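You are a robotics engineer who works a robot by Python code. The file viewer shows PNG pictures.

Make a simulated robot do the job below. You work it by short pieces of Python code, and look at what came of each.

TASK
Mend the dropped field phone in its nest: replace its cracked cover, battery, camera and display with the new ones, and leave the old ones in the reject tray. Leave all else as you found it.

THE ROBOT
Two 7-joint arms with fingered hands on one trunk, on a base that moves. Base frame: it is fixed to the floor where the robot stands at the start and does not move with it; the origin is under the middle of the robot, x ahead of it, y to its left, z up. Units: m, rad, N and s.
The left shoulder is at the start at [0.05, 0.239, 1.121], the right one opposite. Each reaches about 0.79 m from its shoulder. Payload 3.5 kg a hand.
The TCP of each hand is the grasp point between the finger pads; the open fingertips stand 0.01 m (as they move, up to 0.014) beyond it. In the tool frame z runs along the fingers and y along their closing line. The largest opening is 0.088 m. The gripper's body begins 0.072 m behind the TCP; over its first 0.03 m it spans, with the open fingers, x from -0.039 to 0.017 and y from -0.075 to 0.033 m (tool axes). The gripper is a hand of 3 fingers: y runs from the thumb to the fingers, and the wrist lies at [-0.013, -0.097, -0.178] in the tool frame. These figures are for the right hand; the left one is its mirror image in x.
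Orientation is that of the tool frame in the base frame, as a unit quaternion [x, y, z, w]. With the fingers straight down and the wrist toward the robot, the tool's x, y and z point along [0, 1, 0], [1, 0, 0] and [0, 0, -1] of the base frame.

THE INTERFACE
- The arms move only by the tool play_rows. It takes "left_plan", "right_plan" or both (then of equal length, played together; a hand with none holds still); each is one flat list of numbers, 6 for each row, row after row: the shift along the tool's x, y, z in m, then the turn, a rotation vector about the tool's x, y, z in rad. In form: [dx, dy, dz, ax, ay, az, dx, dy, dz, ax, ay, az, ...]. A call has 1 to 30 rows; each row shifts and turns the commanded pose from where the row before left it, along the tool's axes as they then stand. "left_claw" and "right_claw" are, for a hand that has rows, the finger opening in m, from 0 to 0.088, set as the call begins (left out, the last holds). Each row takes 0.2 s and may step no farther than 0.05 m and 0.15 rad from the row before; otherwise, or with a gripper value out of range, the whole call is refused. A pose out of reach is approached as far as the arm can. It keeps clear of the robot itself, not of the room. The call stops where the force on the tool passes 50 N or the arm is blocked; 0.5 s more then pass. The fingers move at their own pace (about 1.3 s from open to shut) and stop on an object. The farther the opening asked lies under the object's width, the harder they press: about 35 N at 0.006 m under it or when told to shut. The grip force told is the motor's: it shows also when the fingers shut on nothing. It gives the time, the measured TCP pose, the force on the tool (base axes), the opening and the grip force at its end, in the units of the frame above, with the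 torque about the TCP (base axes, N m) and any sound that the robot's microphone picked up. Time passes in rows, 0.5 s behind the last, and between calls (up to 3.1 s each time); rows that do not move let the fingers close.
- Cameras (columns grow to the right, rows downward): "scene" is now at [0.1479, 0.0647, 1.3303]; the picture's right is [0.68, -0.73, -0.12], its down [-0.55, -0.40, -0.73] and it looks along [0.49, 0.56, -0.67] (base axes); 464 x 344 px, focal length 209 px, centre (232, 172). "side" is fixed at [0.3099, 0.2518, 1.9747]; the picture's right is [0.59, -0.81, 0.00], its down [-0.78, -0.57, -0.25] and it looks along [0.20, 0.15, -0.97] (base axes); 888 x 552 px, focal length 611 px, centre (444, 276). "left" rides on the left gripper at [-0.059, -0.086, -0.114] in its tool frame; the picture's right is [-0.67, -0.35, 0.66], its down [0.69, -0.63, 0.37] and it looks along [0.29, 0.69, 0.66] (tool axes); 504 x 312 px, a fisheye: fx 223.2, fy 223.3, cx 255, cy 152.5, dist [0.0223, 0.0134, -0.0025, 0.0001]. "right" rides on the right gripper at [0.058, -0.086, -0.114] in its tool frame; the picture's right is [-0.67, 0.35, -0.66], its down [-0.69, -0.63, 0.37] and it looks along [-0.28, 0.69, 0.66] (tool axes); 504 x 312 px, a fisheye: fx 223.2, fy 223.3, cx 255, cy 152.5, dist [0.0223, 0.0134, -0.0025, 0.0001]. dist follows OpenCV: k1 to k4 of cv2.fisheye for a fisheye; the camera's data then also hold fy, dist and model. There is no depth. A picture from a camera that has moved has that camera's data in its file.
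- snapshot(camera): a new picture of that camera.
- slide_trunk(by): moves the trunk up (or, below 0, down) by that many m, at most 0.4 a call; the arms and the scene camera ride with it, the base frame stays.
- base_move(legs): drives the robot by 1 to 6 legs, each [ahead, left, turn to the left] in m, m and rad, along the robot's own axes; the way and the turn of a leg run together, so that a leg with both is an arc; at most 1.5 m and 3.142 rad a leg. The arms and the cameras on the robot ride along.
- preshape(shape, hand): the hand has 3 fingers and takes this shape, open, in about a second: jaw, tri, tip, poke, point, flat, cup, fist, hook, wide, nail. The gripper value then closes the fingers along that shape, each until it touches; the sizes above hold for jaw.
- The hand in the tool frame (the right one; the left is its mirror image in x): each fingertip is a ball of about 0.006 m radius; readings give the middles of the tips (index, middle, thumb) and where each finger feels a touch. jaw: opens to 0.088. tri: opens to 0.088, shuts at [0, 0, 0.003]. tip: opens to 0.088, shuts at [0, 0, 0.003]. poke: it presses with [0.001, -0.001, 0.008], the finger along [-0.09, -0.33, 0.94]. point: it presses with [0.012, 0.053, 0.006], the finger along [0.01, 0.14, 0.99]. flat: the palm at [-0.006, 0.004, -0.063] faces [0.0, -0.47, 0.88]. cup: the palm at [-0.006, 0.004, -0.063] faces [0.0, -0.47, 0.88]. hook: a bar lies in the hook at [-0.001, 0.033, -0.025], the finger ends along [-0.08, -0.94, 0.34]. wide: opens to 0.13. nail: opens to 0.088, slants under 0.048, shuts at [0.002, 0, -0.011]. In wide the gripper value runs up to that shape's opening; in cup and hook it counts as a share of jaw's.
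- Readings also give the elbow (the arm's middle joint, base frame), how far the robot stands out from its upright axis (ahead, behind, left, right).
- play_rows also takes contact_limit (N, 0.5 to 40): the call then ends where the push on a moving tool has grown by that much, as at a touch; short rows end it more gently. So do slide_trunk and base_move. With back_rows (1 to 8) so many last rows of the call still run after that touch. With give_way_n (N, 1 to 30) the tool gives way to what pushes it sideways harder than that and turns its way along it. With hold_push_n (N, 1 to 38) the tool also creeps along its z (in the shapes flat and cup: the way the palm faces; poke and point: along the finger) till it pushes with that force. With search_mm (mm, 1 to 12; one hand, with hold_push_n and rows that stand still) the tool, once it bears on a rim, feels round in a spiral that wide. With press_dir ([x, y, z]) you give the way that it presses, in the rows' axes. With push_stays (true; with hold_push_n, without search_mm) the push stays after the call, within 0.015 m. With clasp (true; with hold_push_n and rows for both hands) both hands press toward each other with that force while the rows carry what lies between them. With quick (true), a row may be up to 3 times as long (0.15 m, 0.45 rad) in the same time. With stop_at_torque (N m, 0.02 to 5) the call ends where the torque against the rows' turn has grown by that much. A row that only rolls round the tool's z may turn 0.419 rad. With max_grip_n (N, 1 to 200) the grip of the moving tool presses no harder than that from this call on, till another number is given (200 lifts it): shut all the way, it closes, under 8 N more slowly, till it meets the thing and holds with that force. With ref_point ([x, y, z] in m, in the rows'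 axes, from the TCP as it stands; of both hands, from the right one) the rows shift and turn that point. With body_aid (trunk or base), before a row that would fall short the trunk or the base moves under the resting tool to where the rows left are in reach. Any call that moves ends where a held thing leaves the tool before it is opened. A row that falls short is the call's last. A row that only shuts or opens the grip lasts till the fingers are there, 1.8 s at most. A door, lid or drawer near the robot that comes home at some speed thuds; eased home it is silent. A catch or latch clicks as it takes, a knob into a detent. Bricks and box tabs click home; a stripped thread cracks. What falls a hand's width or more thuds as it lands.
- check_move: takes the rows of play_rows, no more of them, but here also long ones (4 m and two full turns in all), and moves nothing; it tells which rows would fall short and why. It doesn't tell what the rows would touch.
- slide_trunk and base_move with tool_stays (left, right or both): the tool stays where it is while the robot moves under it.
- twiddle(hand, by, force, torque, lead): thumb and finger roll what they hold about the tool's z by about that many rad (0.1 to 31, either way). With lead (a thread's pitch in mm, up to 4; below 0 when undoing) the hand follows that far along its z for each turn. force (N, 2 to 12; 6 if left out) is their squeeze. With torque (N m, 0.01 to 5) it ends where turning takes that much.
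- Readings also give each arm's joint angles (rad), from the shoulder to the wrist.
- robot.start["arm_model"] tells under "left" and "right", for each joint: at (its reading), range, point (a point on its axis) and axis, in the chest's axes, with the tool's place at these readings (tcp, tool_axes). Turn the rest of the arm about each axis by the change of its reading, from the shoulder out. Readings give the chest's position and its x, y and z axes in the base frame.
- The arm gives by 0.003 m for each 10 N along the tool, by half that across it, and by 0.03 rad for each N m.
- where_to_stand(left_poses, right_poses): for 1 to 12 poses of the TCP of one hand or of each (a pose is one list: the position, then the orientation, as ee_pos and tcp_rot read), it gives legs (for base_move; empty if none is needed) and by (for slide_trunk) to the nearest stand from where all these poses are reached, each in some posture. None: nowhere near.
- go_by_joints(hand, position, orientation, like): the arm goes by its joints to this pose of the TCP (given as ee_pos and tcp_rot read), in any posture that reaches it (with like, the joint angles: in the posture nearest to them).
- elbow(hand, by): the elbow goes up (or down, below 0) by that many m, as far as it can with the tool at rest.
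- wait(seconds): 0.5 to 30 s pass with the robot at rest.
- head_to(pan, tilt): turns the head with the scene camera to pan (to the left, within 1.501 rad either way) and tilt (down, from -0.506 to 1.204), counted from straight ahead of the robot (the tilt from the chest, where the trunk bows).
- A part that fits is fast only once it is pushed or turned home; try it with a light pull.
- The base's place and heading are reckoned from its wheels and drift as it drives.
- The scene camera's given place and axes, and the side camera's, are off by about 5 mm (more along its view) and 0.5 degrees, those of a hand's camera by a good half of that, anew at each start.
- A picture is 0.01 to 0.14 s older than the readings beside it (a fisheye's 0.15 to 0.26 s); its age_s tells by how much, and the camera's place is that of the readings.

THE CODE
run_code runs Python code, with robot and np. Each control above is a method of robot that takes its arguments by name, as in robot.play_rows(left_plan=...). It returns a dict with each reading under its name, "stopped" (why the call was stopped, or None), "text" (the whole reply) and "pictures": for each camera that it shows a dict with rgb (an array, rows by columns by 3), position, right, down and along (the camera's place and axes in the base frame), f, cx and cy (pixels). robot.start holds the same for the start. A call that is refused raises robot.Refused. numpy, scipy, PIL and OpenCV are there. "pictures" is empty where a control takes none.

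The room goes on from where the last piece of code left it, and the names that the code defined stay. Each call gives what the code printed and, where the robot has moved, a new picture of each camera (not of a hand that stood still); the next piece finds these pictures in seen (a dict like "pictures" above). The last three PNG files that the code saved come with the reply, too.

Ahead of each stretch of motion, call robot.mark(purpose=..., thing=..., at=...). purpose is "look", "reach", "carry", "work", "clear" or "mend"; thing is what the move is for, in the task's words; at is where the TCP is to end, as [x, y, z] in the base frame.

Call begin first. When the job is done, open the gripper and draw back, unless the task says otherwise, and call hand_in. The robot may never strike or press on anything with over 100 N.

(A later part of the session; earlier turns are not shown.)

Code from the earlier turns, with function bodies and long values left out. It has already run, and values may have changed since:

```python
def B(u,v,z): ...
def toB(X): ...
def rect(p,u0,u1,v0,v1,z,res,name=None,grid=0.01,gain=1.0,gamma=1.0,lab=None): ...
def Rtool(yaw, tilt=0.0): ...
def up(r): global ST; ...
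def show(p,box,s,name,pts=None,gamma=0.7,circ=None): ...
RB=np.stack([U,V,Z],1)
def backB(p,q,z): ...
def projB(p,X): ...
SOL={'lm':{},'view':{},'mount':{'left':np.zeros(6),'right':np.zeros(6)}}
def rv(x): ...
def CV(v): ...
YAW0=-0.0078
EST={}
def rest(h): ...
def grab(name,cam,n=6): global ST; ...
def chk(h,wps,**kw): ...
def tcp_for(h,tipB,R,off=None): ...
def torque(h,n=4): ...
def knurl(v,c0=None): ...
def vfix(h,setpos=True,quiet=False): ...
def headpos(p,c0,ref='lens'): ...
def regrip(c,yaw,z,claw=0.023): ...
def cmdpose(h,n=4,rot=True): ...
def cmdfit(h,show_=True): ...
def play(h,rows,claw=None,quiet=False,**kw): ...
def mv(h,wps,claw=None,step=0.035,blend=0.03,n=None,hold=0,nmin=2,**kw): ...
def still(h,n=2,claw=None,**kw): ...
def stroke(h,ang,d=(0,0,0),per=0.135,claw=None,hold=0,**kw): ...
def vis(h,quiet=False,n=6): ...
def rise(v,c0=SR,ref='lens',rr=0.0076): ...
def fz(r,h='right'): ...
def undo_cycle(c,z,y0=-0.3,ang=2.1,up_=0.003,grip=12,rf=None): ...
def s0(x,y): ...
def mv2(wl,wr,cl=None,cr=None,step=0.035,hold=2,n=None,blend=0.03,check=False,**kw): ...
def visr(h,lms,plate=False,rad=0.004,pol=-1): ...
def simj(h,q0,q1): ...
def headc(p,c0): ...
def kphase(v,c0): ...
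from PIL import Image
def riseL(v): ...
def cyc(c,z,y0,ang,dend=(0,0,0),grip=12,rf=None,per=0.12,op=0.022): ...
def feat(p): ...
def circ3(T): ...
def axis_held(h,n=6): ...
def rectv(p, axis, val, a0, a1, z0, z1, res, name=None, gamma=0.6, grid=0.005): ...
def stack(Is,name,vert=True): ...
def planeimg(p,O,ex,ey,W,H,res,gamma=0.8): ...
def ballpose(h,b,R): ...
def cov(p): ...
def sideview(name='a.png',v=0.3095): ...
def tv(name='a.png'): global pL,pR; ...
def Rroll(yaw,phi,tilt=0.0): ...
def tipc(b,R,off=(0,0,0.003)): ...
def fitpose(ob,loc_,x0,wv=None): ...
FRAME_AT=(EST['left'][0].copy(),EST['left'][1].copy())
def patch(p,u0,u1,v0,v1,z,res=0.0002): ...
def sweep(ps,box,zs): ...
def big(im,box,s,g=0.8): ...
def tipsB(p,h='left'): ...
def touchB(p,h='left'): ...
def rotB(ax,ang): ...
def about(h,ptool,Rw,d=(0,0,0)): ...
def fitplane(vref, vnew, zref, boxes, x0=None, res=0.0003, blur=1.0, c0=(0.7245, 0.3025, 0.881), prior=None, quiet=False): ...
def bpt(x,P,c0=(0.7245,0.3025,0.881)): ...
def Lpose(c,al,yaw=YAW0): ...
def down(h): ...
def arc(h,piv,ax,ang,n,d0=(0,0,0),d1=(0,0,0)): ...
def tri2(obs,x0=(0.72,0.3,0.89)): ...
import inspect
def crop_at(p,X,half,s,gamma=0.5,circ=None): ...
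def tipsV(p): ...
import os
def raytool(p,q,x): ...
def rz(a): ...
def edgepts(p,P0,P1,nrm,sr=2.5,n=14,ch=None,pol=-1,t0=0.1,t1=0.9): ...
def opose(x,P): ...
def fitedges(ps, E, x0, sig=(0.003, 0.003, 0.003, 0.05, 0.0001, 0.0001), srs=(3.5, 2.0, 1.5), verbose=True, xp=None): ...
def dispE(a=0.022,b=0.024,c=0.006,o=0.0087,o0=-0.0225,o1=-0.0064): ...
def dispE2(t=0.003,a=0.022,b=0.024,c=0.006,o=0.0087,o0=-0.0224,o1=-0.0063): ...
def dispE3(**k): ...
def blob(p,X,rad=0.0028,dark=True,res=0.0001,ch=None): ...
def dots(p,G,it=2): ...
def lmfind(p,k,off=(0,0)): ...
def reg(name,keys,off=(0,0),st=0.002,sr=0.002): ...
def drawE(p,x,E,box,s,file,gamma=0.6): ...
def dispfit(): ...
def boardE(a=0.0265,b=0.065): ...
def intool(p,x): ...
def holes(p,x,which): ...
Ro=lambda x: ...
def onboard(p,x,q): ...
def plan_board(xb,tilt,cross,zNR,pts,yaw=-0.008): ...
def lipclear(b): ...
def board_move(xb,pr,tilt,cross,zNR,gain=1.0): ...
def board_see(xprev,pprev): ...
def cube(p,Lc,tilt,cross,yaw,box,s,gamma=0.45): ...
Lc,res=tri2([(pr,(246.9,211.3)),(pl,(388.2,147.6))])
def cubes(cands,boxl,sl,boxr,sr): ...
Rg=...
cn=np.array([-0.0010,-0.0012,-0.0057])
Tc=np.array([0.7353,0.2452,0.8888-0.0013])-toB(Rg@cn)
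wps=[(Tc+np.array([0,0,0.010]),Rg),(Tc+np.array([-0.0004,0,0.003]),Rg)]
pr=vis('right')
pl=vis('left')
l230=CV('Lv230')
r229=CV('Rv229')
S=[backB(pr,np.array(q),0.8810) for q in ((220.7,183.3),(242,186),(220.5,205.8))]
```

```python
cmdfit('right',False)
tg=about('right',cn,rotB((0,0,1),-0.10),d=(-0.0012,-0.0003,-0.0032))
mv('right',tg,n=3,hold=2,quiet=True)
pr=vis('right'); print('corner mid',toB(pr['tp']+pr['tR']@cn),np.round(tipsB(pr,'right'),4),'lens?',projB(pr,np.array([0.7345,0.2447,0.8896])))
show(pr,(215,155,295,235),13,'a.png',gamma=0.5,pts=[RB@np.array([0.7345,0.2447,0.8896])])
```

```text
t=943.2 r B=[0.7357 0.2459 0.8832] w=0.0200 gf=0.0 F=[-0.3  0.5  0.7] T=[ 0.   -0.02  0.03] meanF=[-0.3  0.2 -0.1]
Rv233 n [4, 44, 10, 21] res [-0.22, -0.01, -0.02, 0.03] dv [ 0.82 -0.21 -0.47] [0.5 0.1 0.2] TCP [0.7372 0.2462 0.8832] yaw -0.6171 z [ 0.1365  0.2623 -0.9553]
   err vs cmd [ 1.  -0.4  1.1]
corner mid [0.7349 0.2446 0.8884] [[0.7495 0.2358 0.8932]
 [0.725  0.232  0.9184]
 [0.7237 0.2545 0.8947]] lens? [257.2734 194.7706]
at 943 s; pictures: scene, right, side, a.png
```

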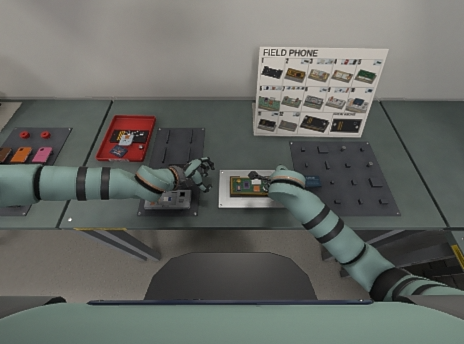

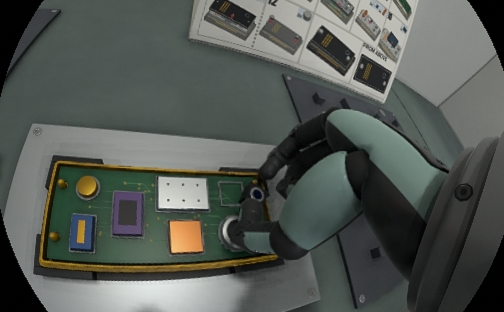

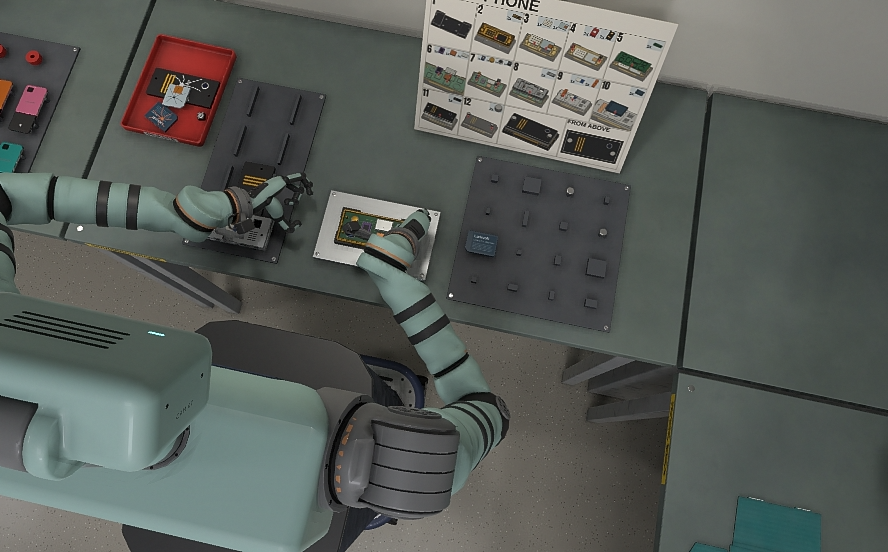

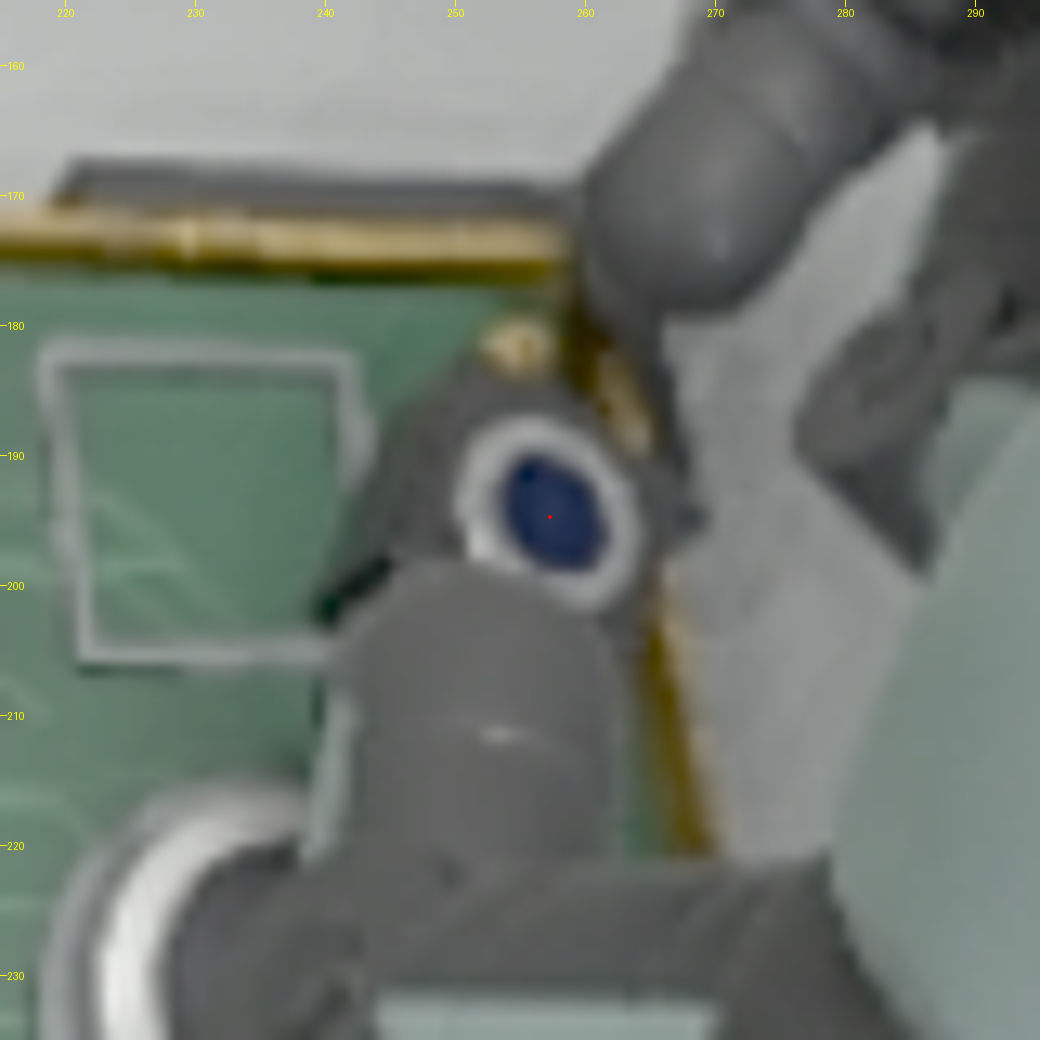

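```python
cmdfit('right',False)
r=mv('right',(EST['right'][0]+np.array([-0.0002,0,-0.0007]),None),n=1,hold=5,claw=0.005,max_grip_n=3)
pg=vis('right'); print(touchB(pg,'right'))
show(pg,(215,155,295,235),13,'a.png',gamma=0.5)
if r['right_grip_width']>0.0085 and r['right_touch'][0] is not None and r['right_touch'][2] is not None:
    cmdfit('right',False)
    Rw=rotB((np.cos(0.82),np.sin(0.82),0),-0.06)@rotB((0,0,1),0.635)
    cur=toB(pg['tp']+pg['tR']@cn); d=np.array([0.7389-cur[0],0.2582-cur[1],0.0028])
    w1=about('right',cn,np.eye(3),d=(0,0.0008,0.0032)); w2=about('right',cn,Rw,d=d)
    robot.mark(purpose='carry',thing='new camera',at=list(map(float,B(*w2[0]))))
    r=mv('right',[w1,w2],n=9,blend=0.003,hold=2)
    pr=vis('right'); pl=vis('left')
    show(pr,(205,150,305,240),11,'b.png',gamma=0.5); show(pl,(355,125,410,172),20,'c.png',gamma=0.5)
```

```text
t=945.2 r B=[0.7368 0.2471 0.8815] w=0.0094 gf=2.7 F=[ 0.  -0.2  1.3] T=[-0.02  0.04 -0.03] meanF=[-0.1 -0.2  0.4]
    right_touch: [[0.0002, 0.006, -0.006], -, [-0.0003, -0.0098, -0.0057]] tips [[0.003, 0.0091, -0.0111], [-0.0083, -0.0029, -0.0438], [0.0019, -0.0126, -0.0116]]
Rv234 n [5, 44, 10, 21] res [-0.04, 0.01, -0.1, 0.05] dv [-0.26 -0.33  0.31] [0.5 0.6 0.1] TCP [0.7371 0.2465 0.882 ] yaw -0.6158 z [ 0.1363  0.2642 -0.9549]
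   err vs cmd [ 1.  -0.1  0.6]
[array([0.7413, 0.2416, 0.8876]), None, array([0.7281, 0.2504, 0.8878])]
t=947.5 r B=[0.7388 0.2603 0.8836] w=0.0091 gf=2.7 F=[ 0.3 -0.   0.8] T=[ 0.    0.01 -0.02] meanF=[ 0.   0.2 -0.1]
    right_touch: [[-0.0004, 0.0058, -0.006], -, [-0.0016, -0.0086, -0.0063]] tips [[0.003, 0.0091, -0.0111], [-0.0083, -0.0029, -0.0438], [0.0019, -0.0126, -0.0116]]
Rv235 n [33, 32, 12, 50] res [0.04, -0.03, 0.07, -0.02] dv [ 0.5   0.9  -0.59] [ 0.8 -0.4  0.8] TCP [0.74   0.2611 0.8834] yaw 0.0154 z [-0.0005  0.252  -0.9678]
   err vs cmd [ 1.2  0.5 -0.8]
Lv236 n [50, 37, 43, 1] res [-0.01, 0.06, -0.01, 0.21] dv [ 0.98 -0.39 -0.36] [0.3 0.9 0.1] TCP [0.7266 0.4255 0.9238] yaw -0.1014 z [-0.0697 -0.6798 -0.73  ]
   err vs cmd [ 2.1  0.5 -1.2]
at 948 s; pictures: scene, right, side, a.png, b.png, c.png
```

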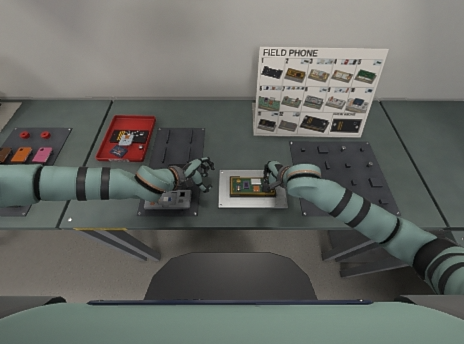

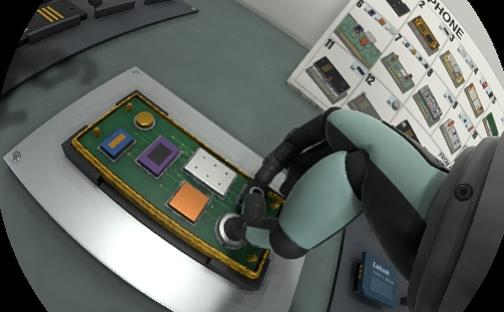

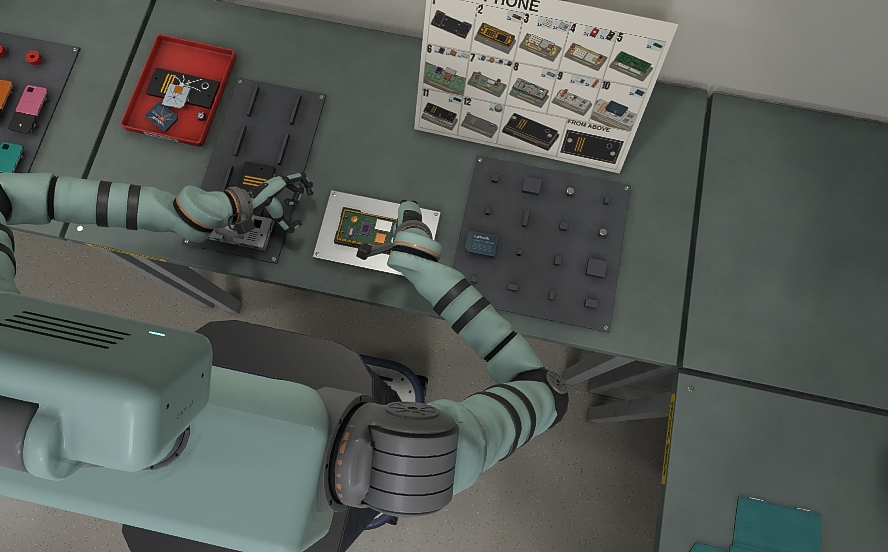

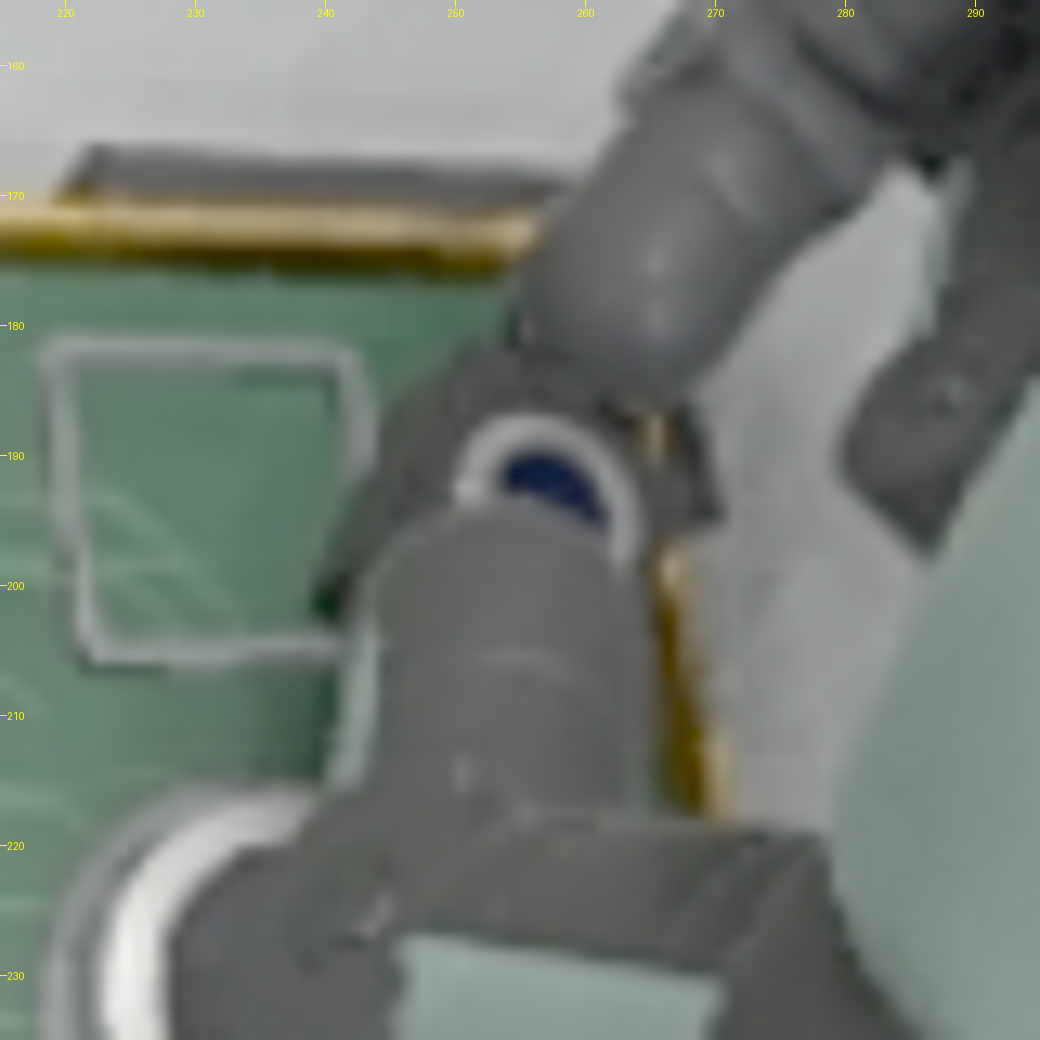

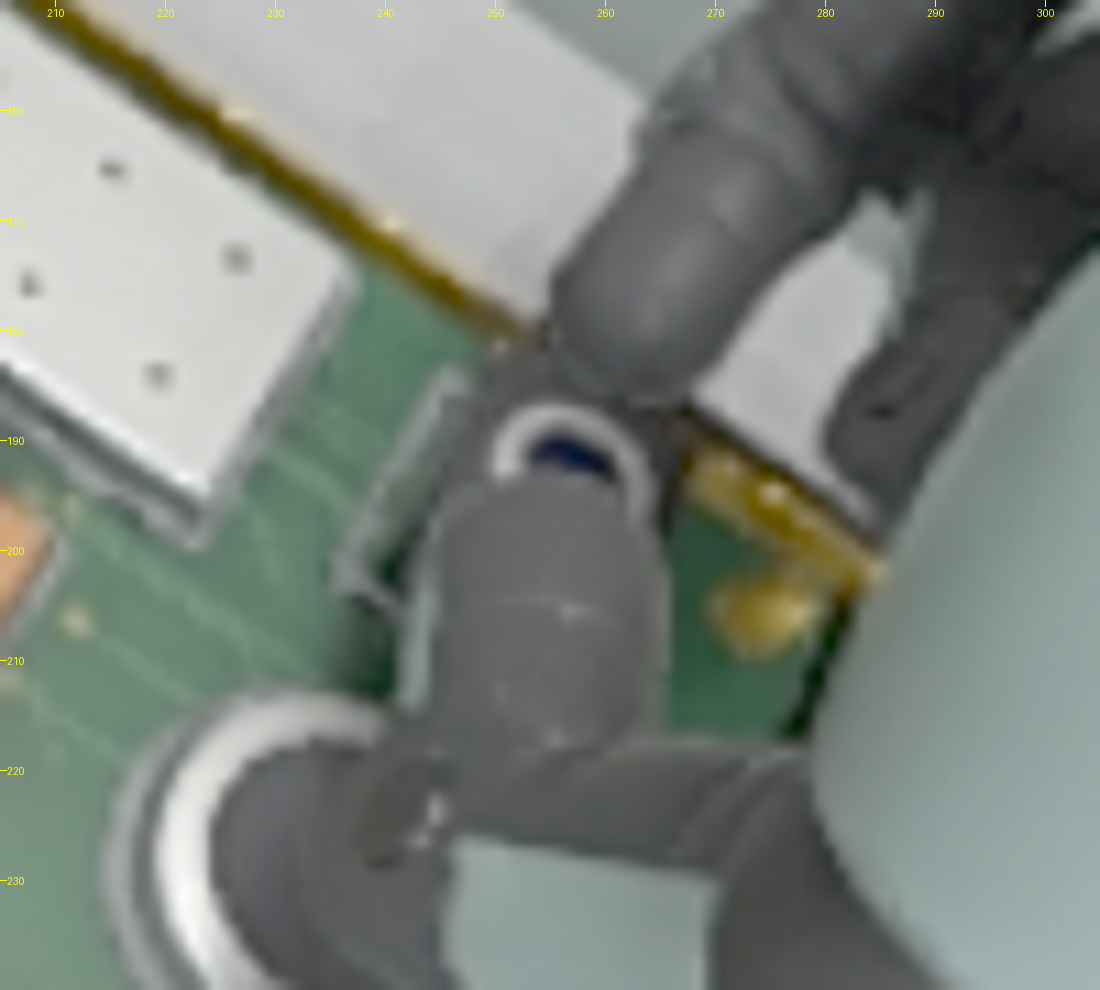

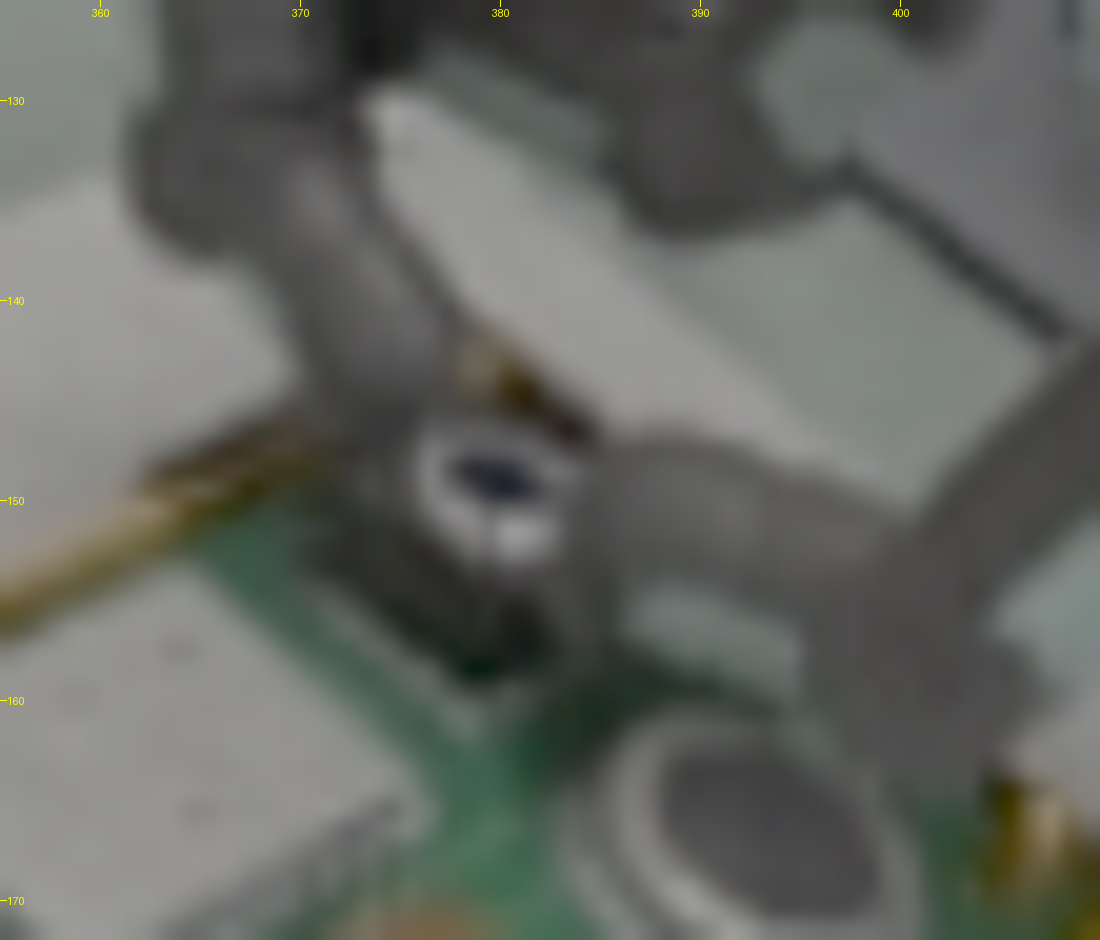

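```python
Lc,res=tri2([(pr,(256.6,193.8)),(pl,(379.7,148.9))]); print('lens',Lc,res)
print('sock FL',np.round(backB(pr,np.array((245.7,184.6)),0.881),4),'NL',np.round(backB(pr,np.array((236.3,202.2)),0.881),4))
src=inspect.getsource(cube).replace('a=0.007','a=0.0068').replace('0.0055','0.005'); exec(src)
cubes([(Lc,t,0,-0.008) for t in (0,-0.12,-0.24)],(366,138,392,164),19,(232,176,272,214),12.5)
```

```text
lens [0.7387 0.2593 0.8903] [ 0.2 -0.2  0.2  0.5]
sock FL [0.7464 0.2666 0.881 ] NL [0.7306 0.2665 0.881 ]
at 948 s; pictures: a.png
```

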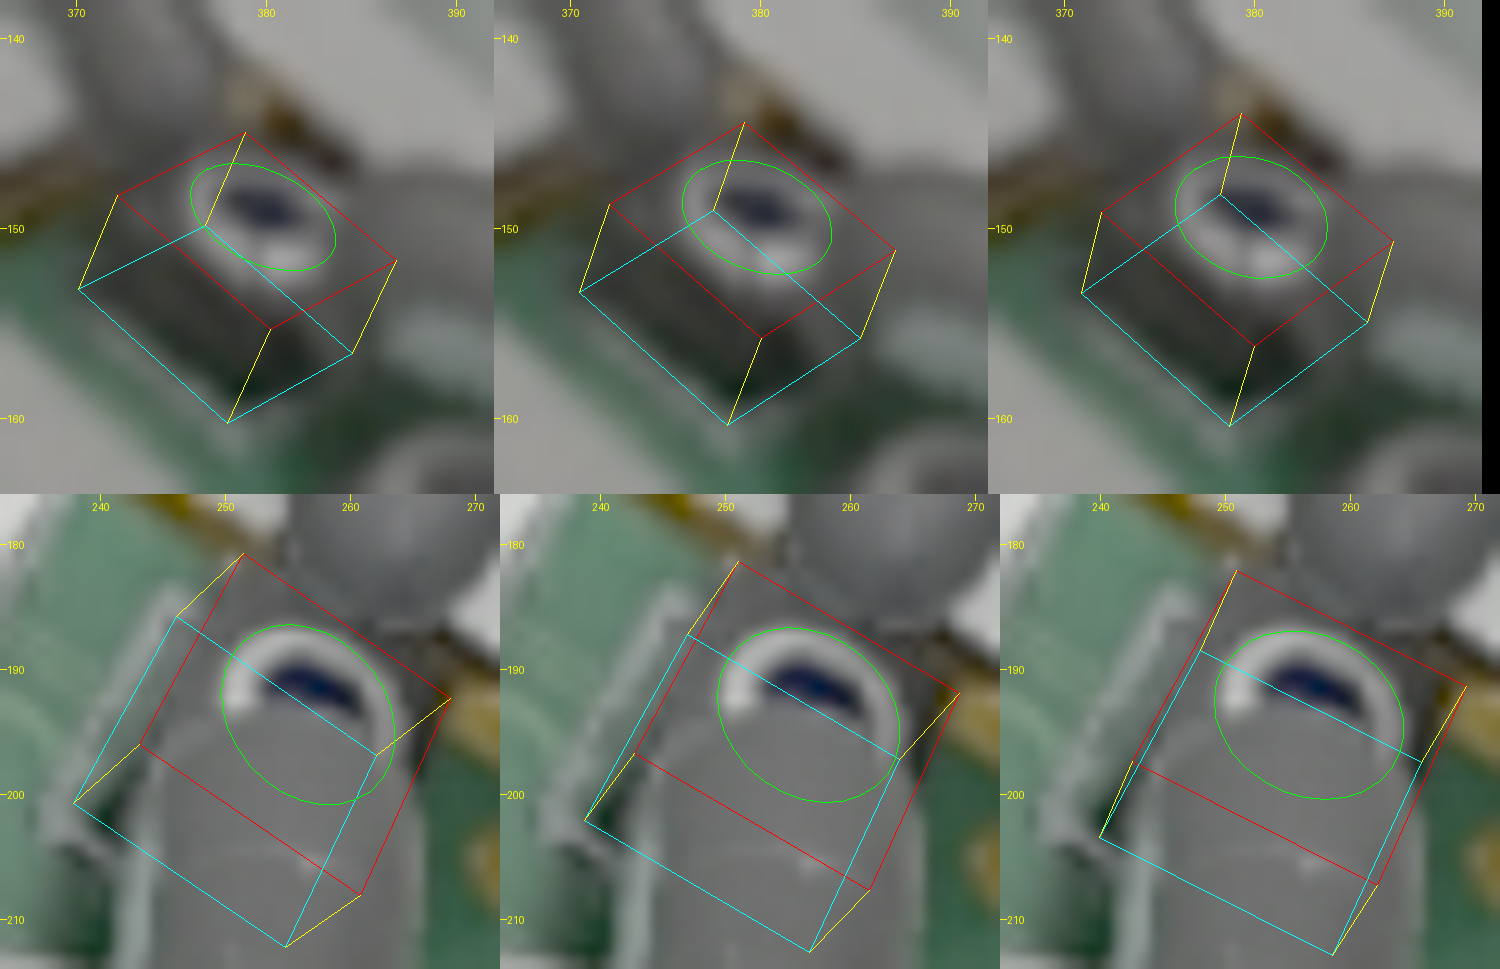

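```python
cmdfit('right',False)
pb_=pr['tR'].T@(RB@np.array([0.7387,0.2582,0.881])-pr['tp'])
tg=about('right',pb_,rotB((1,0,0),0.08),d=(0,-0.0002,-0.0012))
mv('right',tg,n=3,hold=4,hold_push_n=2.5,press_dir=down('right'))
pr=vis('right'); pl=vis('left')
show(pr,(205,150,305,240),11,'b.png',gamma=0.5); show(pl,(355,125,410,172),20,'c.png',gamma=0.5)
```

```text
t=949.2 r B=[0.7395 0.2612 0.881 ] w=0.0094 gf=2.7 F=[ 0.2 -0.8  3. ] T=[0.02 0.01 0.01] meanF=[ 0.8 -0.2  2.3]
    right_touch: [[-0.0008, 0.0062, -0.0062], -, [-0.0011, -0.008, -0.0064]] tips [[0.0026, 0.0086, -0.0116], [-0.0083, -0.0029, -0.0438], [0.0019, -0.0126, -0.0116]]
  > heard: snap
 cmd right [0.7393 0.2608 0.8809] yaw 0.0165 z [ 0.0008  0.332  -0.9433] rms 0.25
Rv237 n [33, 31, 13, 50] res [0.03, -0.1, 0.09, -0.01] dv [ 0.24 -0.21 -0.37] [ 0.2 -1.3  0.4] TCP [0.7398 0.2611 0.8814] yaw 0.0149 z [-0.0023  0.3281 -0.9446]
   err vs cmd [0.4 0.3 0.5]
Lv238 n [50, 37, 39, 1] res [-0.04, 0.08, -0.03, 0.45] dv [ 0.87 -0.56 -0.45] [ 0.1  0.6 -0.3] TCP [0.7265 0.4252 0.9238] yaw -0.1018 z [-0.0697 -0.6798 -0.73  ]
   err vs cmd [ 2.   0.2 -1.2]
at 949 s; pictures: scene, right, side, b.png, c.png
```

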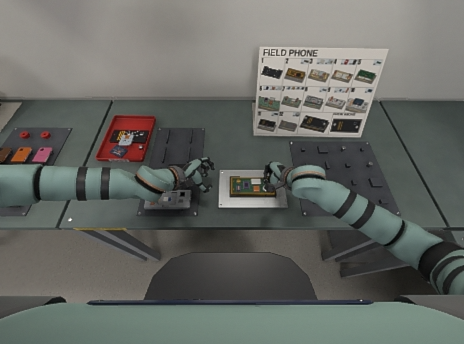

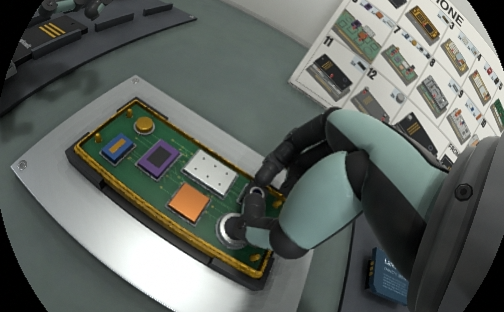

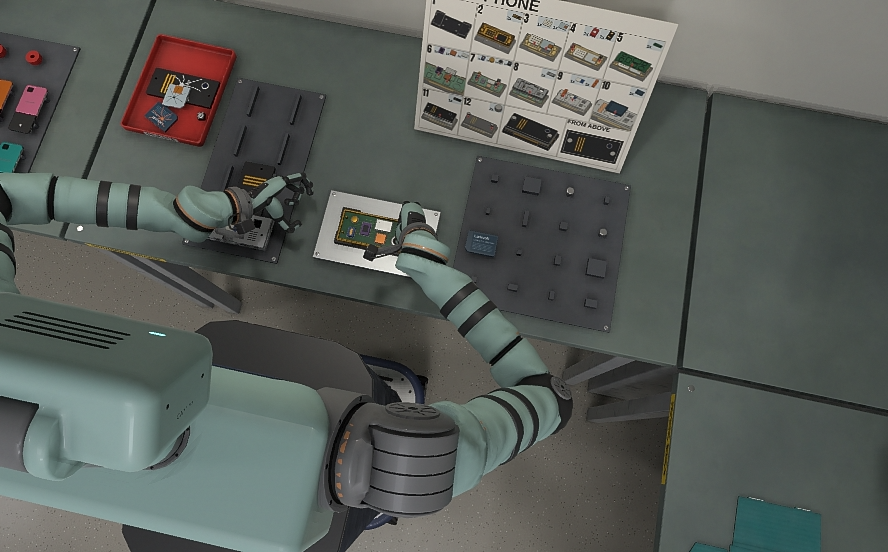

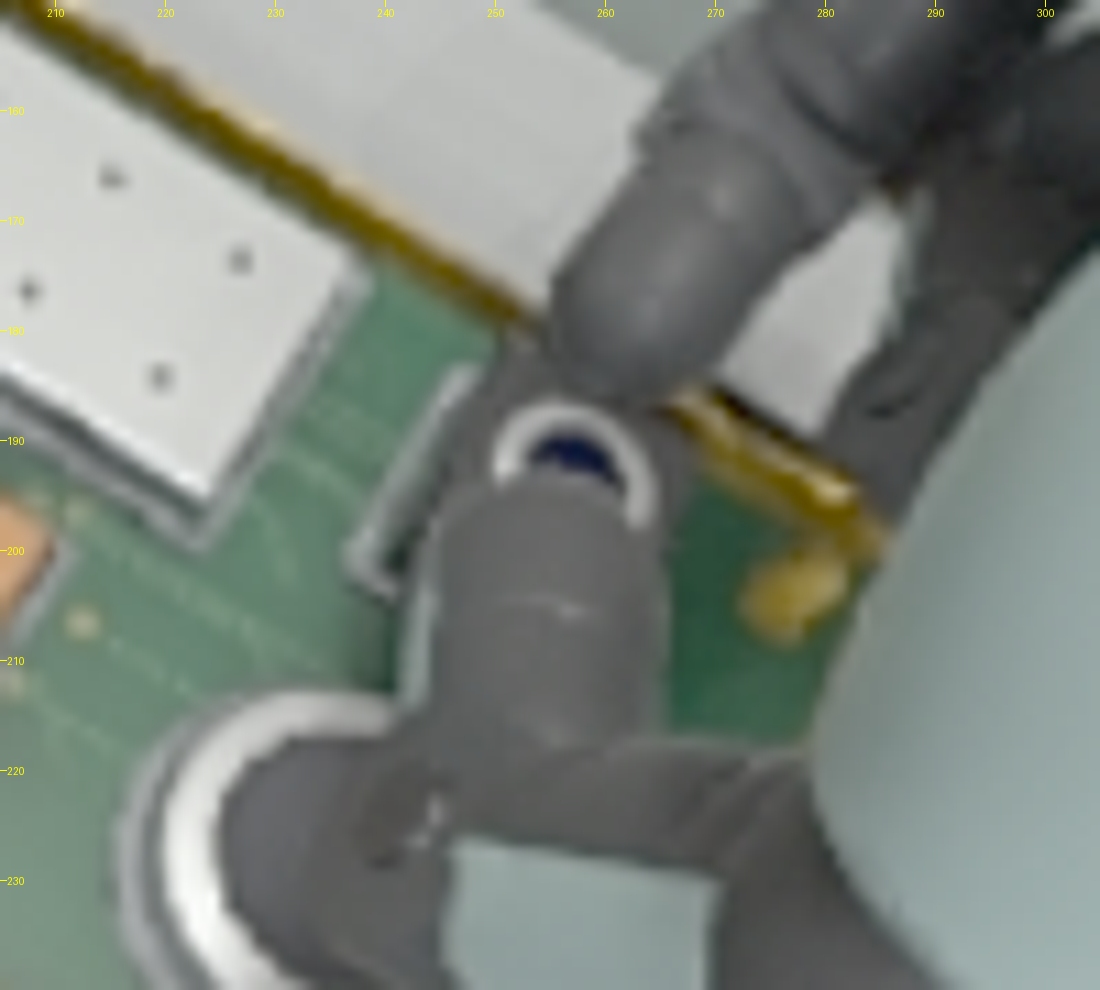

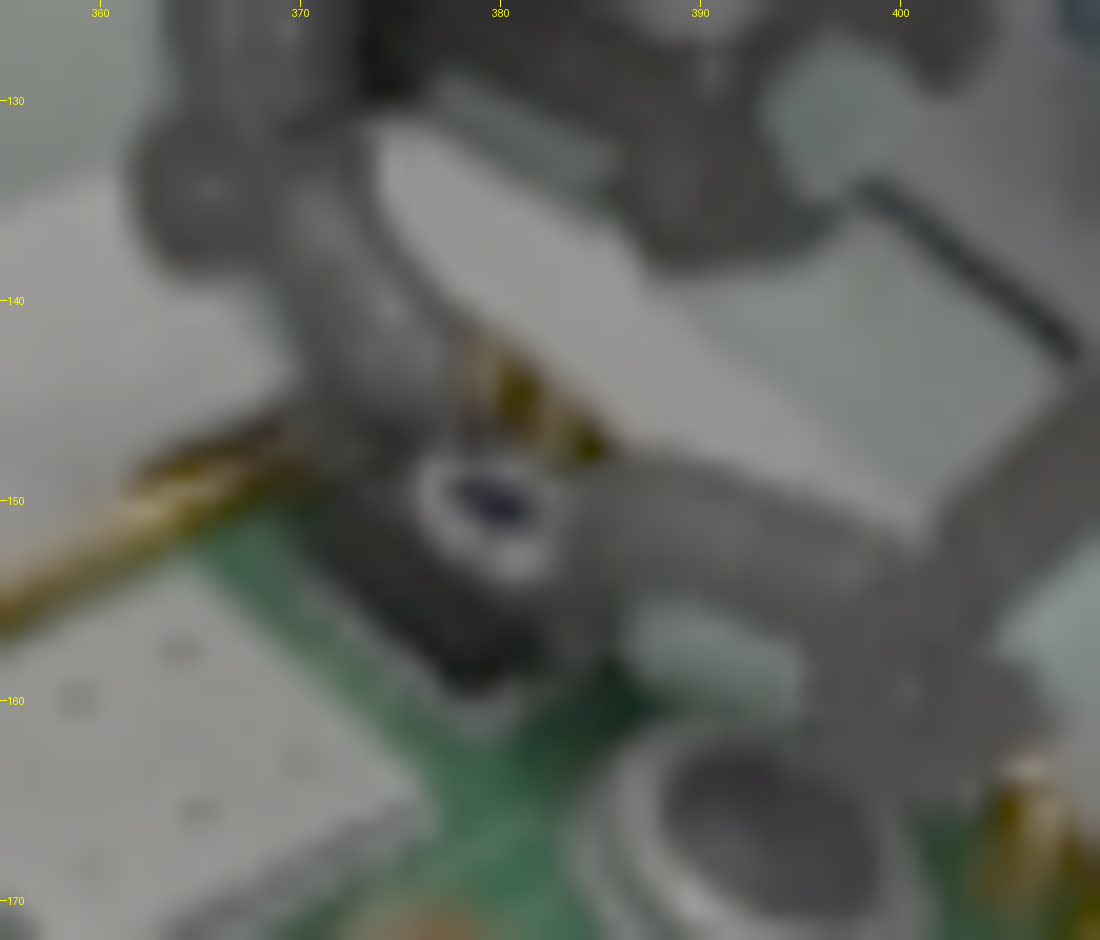

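```python
robot.mark(purpose='work',thing='new camera',at=list(map(float,B(0.7393,0.2608,0.884))))
p_before=(pr,pl)
mv('right',(EST['right'][0]+np.array([0,0,0.0026]),None),n=2,hold=2)
pr=vis('right'); pl=vis('left')
zs=np.arange(0.878,0.892,0.0001)
for a,b in (p_before,(pr,pl)): print('shield',sweep([a,b],(0.730,0.746,0.277,0.292),zs),'orange',sweep([a,b],(0.703,0.722,0.278,0.30),zs))
I=[]
for p in (p_before[1],pl):
    show(p,(355,135,405,172),14,'tmp.png',gamma=0.5); I.append(Image.open('tmp.png').copy())
stack(I,'a.png',vert=False); os.remove('tmp.png')
```

```text
t=950.2 r B=[0.7388 0.2608 0.8837] w=0.0091 gf=2.5 F=[0.6 0.6 0. ] T=[-0.03  0.01  0.02] meanF=[ 0.5  0.2 -0.2]
    right_touch: [[-0.0001, 0.0055, -0.0063], -, [-0.0006, -0.0082, -0.0057]] tips [[0.0026, 0.0086, -0.0116], [-0.0083, -0.0029, -0.0438], [0.0019, -0.0126, -0.0116]]
Rv239 n [33, 31, 13, 50] res [0.02, -0.07, 0.11, -0.03] dv [ 0.54  0.28 -1.03] [ 0.3 -1.1  0. ] TCP [0.7396 0.261  0.8832] yaw 0.0150 z [-0.0026  0.3288 -0.9444]
   err vs cmd [ 0.3  0.3 -0.3]
Lv240 n [50, 37, 40, 1] res [-0.01, 0.03, -0.04, 0.15] dv [ 0.93 -0.35 -0.3 ] [ 0.6  1.3 -0. ] TCP [0.7266 0.4255 0.9239] yaw -0.1015 z [-0.07   -0.6796 -0.7303]
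   err vs cmd [ 2.1  0.5 -1.1]
shield (0.878, 0.63) orange (0.8847, 0.57)
shield (0.878, 0.88) orange (0.885, 0.6)
at 953 s; pictures: scene, side, a.png
```

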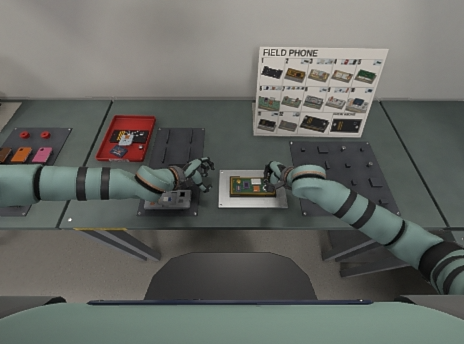

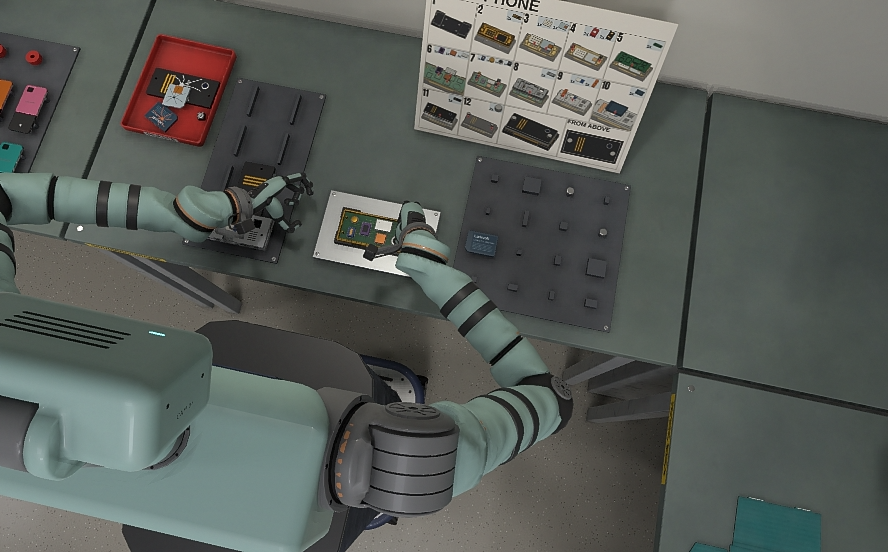

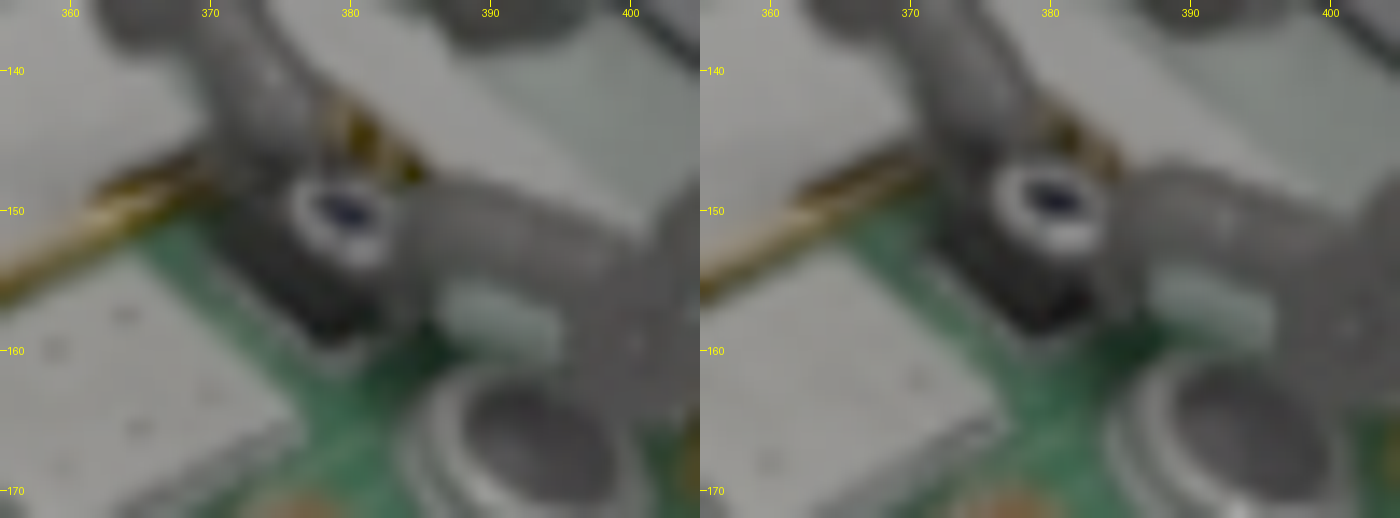

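```python
mv('right',(EST['right'][0]+np.array([0,0,-0.0024]),None),n=2,hold=3,hold_push_n=4,press_dir=down('right'))
robot.mark(purpose='clear',thing='new camera',at=list(map(float,B(0.742,0.16,0.915))))
mv('right',(EST['right'][0]+np.array([0,0,0.001]),None),n=1,hold=2,claw=0.02); cmdfit('right',False)
r=up(robot.preshape(shape='jaw',hand='left')); cmdfit('left',False); cmdfit('right',False)
print(FRAME_AT)
robot.mark(purpose='reach',thing='mid-frame',at=list(map(float,B(0.6791,0.5671,0.8743))))
wr=[(EST['right'][0]+np.array([0,-0.003,0.025]),None),((0.742,0.16,0.915),Rroll(YAW0,0.35))]
wl=[((0.69,0.53,0.925),Rroll(YAW0,-0.2)),((0.6791,0.5671,0.897),Rtool(YAW0))]
mv2(wl,wr,check=True,step=0.025)
mv2(wl,wr,cl=0.073,step=0.025,hold=3,blend=0.02)
pr=vis('right'); grab('Lf1','left',8); SOL['view']['Lf1']=np.zeros(6); pl=CV('Lf1')
show(pr,(60,20,260,200),6,'a.png',gamma=0.6); show(pl,(130,70,400,312),4.5,'b.png',gamma=0.6)
grab('Sx','side',4); ps=CV('Sx'); rect(ps,0.68,0.77,0.22,0.385,0.883,0.00015,'c.png',gamma=0.7)
```

```text
t=957.5 r B=[0.7389 0.2609 0.8815] w=0.0100 gf=2.8 F=[ 0.6 -0.9  5.7] T=[-0.03 -0.01 -0.01] meanF=[-0.   0.4  4.2]
    right_touch: [[0.0002, 0.0047, -0.0068], -, [-0.001, -0.0095, -0.0067]] tips [[0.0026, 0.0086, -0.0116], [-0.0083, -0.0029, -0.0438], [0.0019, -0.0126, -0.0116]]
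 cmd right [0.7389 0.2604 0.8789] yaw 0.0163 z [ 0.001   0.3321 -0.9432] rms 0.26
t=959.0 r B=[0.7387 0.2609 0.8811] w=0.0199 gf=0.0 F=[-0.9 -0.1 -0.2] T=[ 0.03 -0.01 -0.02] meanF=[-0.1  0.1 -0.1]
(array([0.6791, 0.5671, 0.8743]), array([[-0.403 ,  0.9152, -0.0002],
       [ 0.9152,  0.403 , -0.0002],
       [-0.0001, -0.0002, -1.    ]]))
every row is in reach
left fingertips at the last pose, as now bent (base frame): [[0.434, 0.811, 0.895], [0.428, 0.823, 0.893], [0.341, 0.775, 0.896]]
right fingertips at the last pose, as now bent (base frame): [[0.627, 0.455, 0.925], [0.617, 0.43, 0.95], [0.598, 0.442, 0.927]]
t=962.7 stop=None
 left B=[0.6787 0.5665 0.8963] w=0.0729 gf=0.0 F=[ 0.7 -0.7 -0.3] T=[-0.01  0.   -0.02]
 right B=[0.7411 0.1592 0.9146] w=0.0199 gf=0.1 F=[-0.1  0.2  0.3] T=[-0.02  0.02 -0.01]
Rv241 n [36, 50, 50, 37] res [-0.04, 0.02, -0.01, 0.01] dv [1.25 0.41 0.78] [ 2.3 -0.9  0. ] TCP [0.7429 0.1597 0.9153] yaw -0.0066 z [ 0.001   0.3439 -0.939 ]
   err vs cmd [ 0.9 -0.3  0.3]
at 963 s; pictures: scene, right, left, side, a.png, b.png, c.png
```

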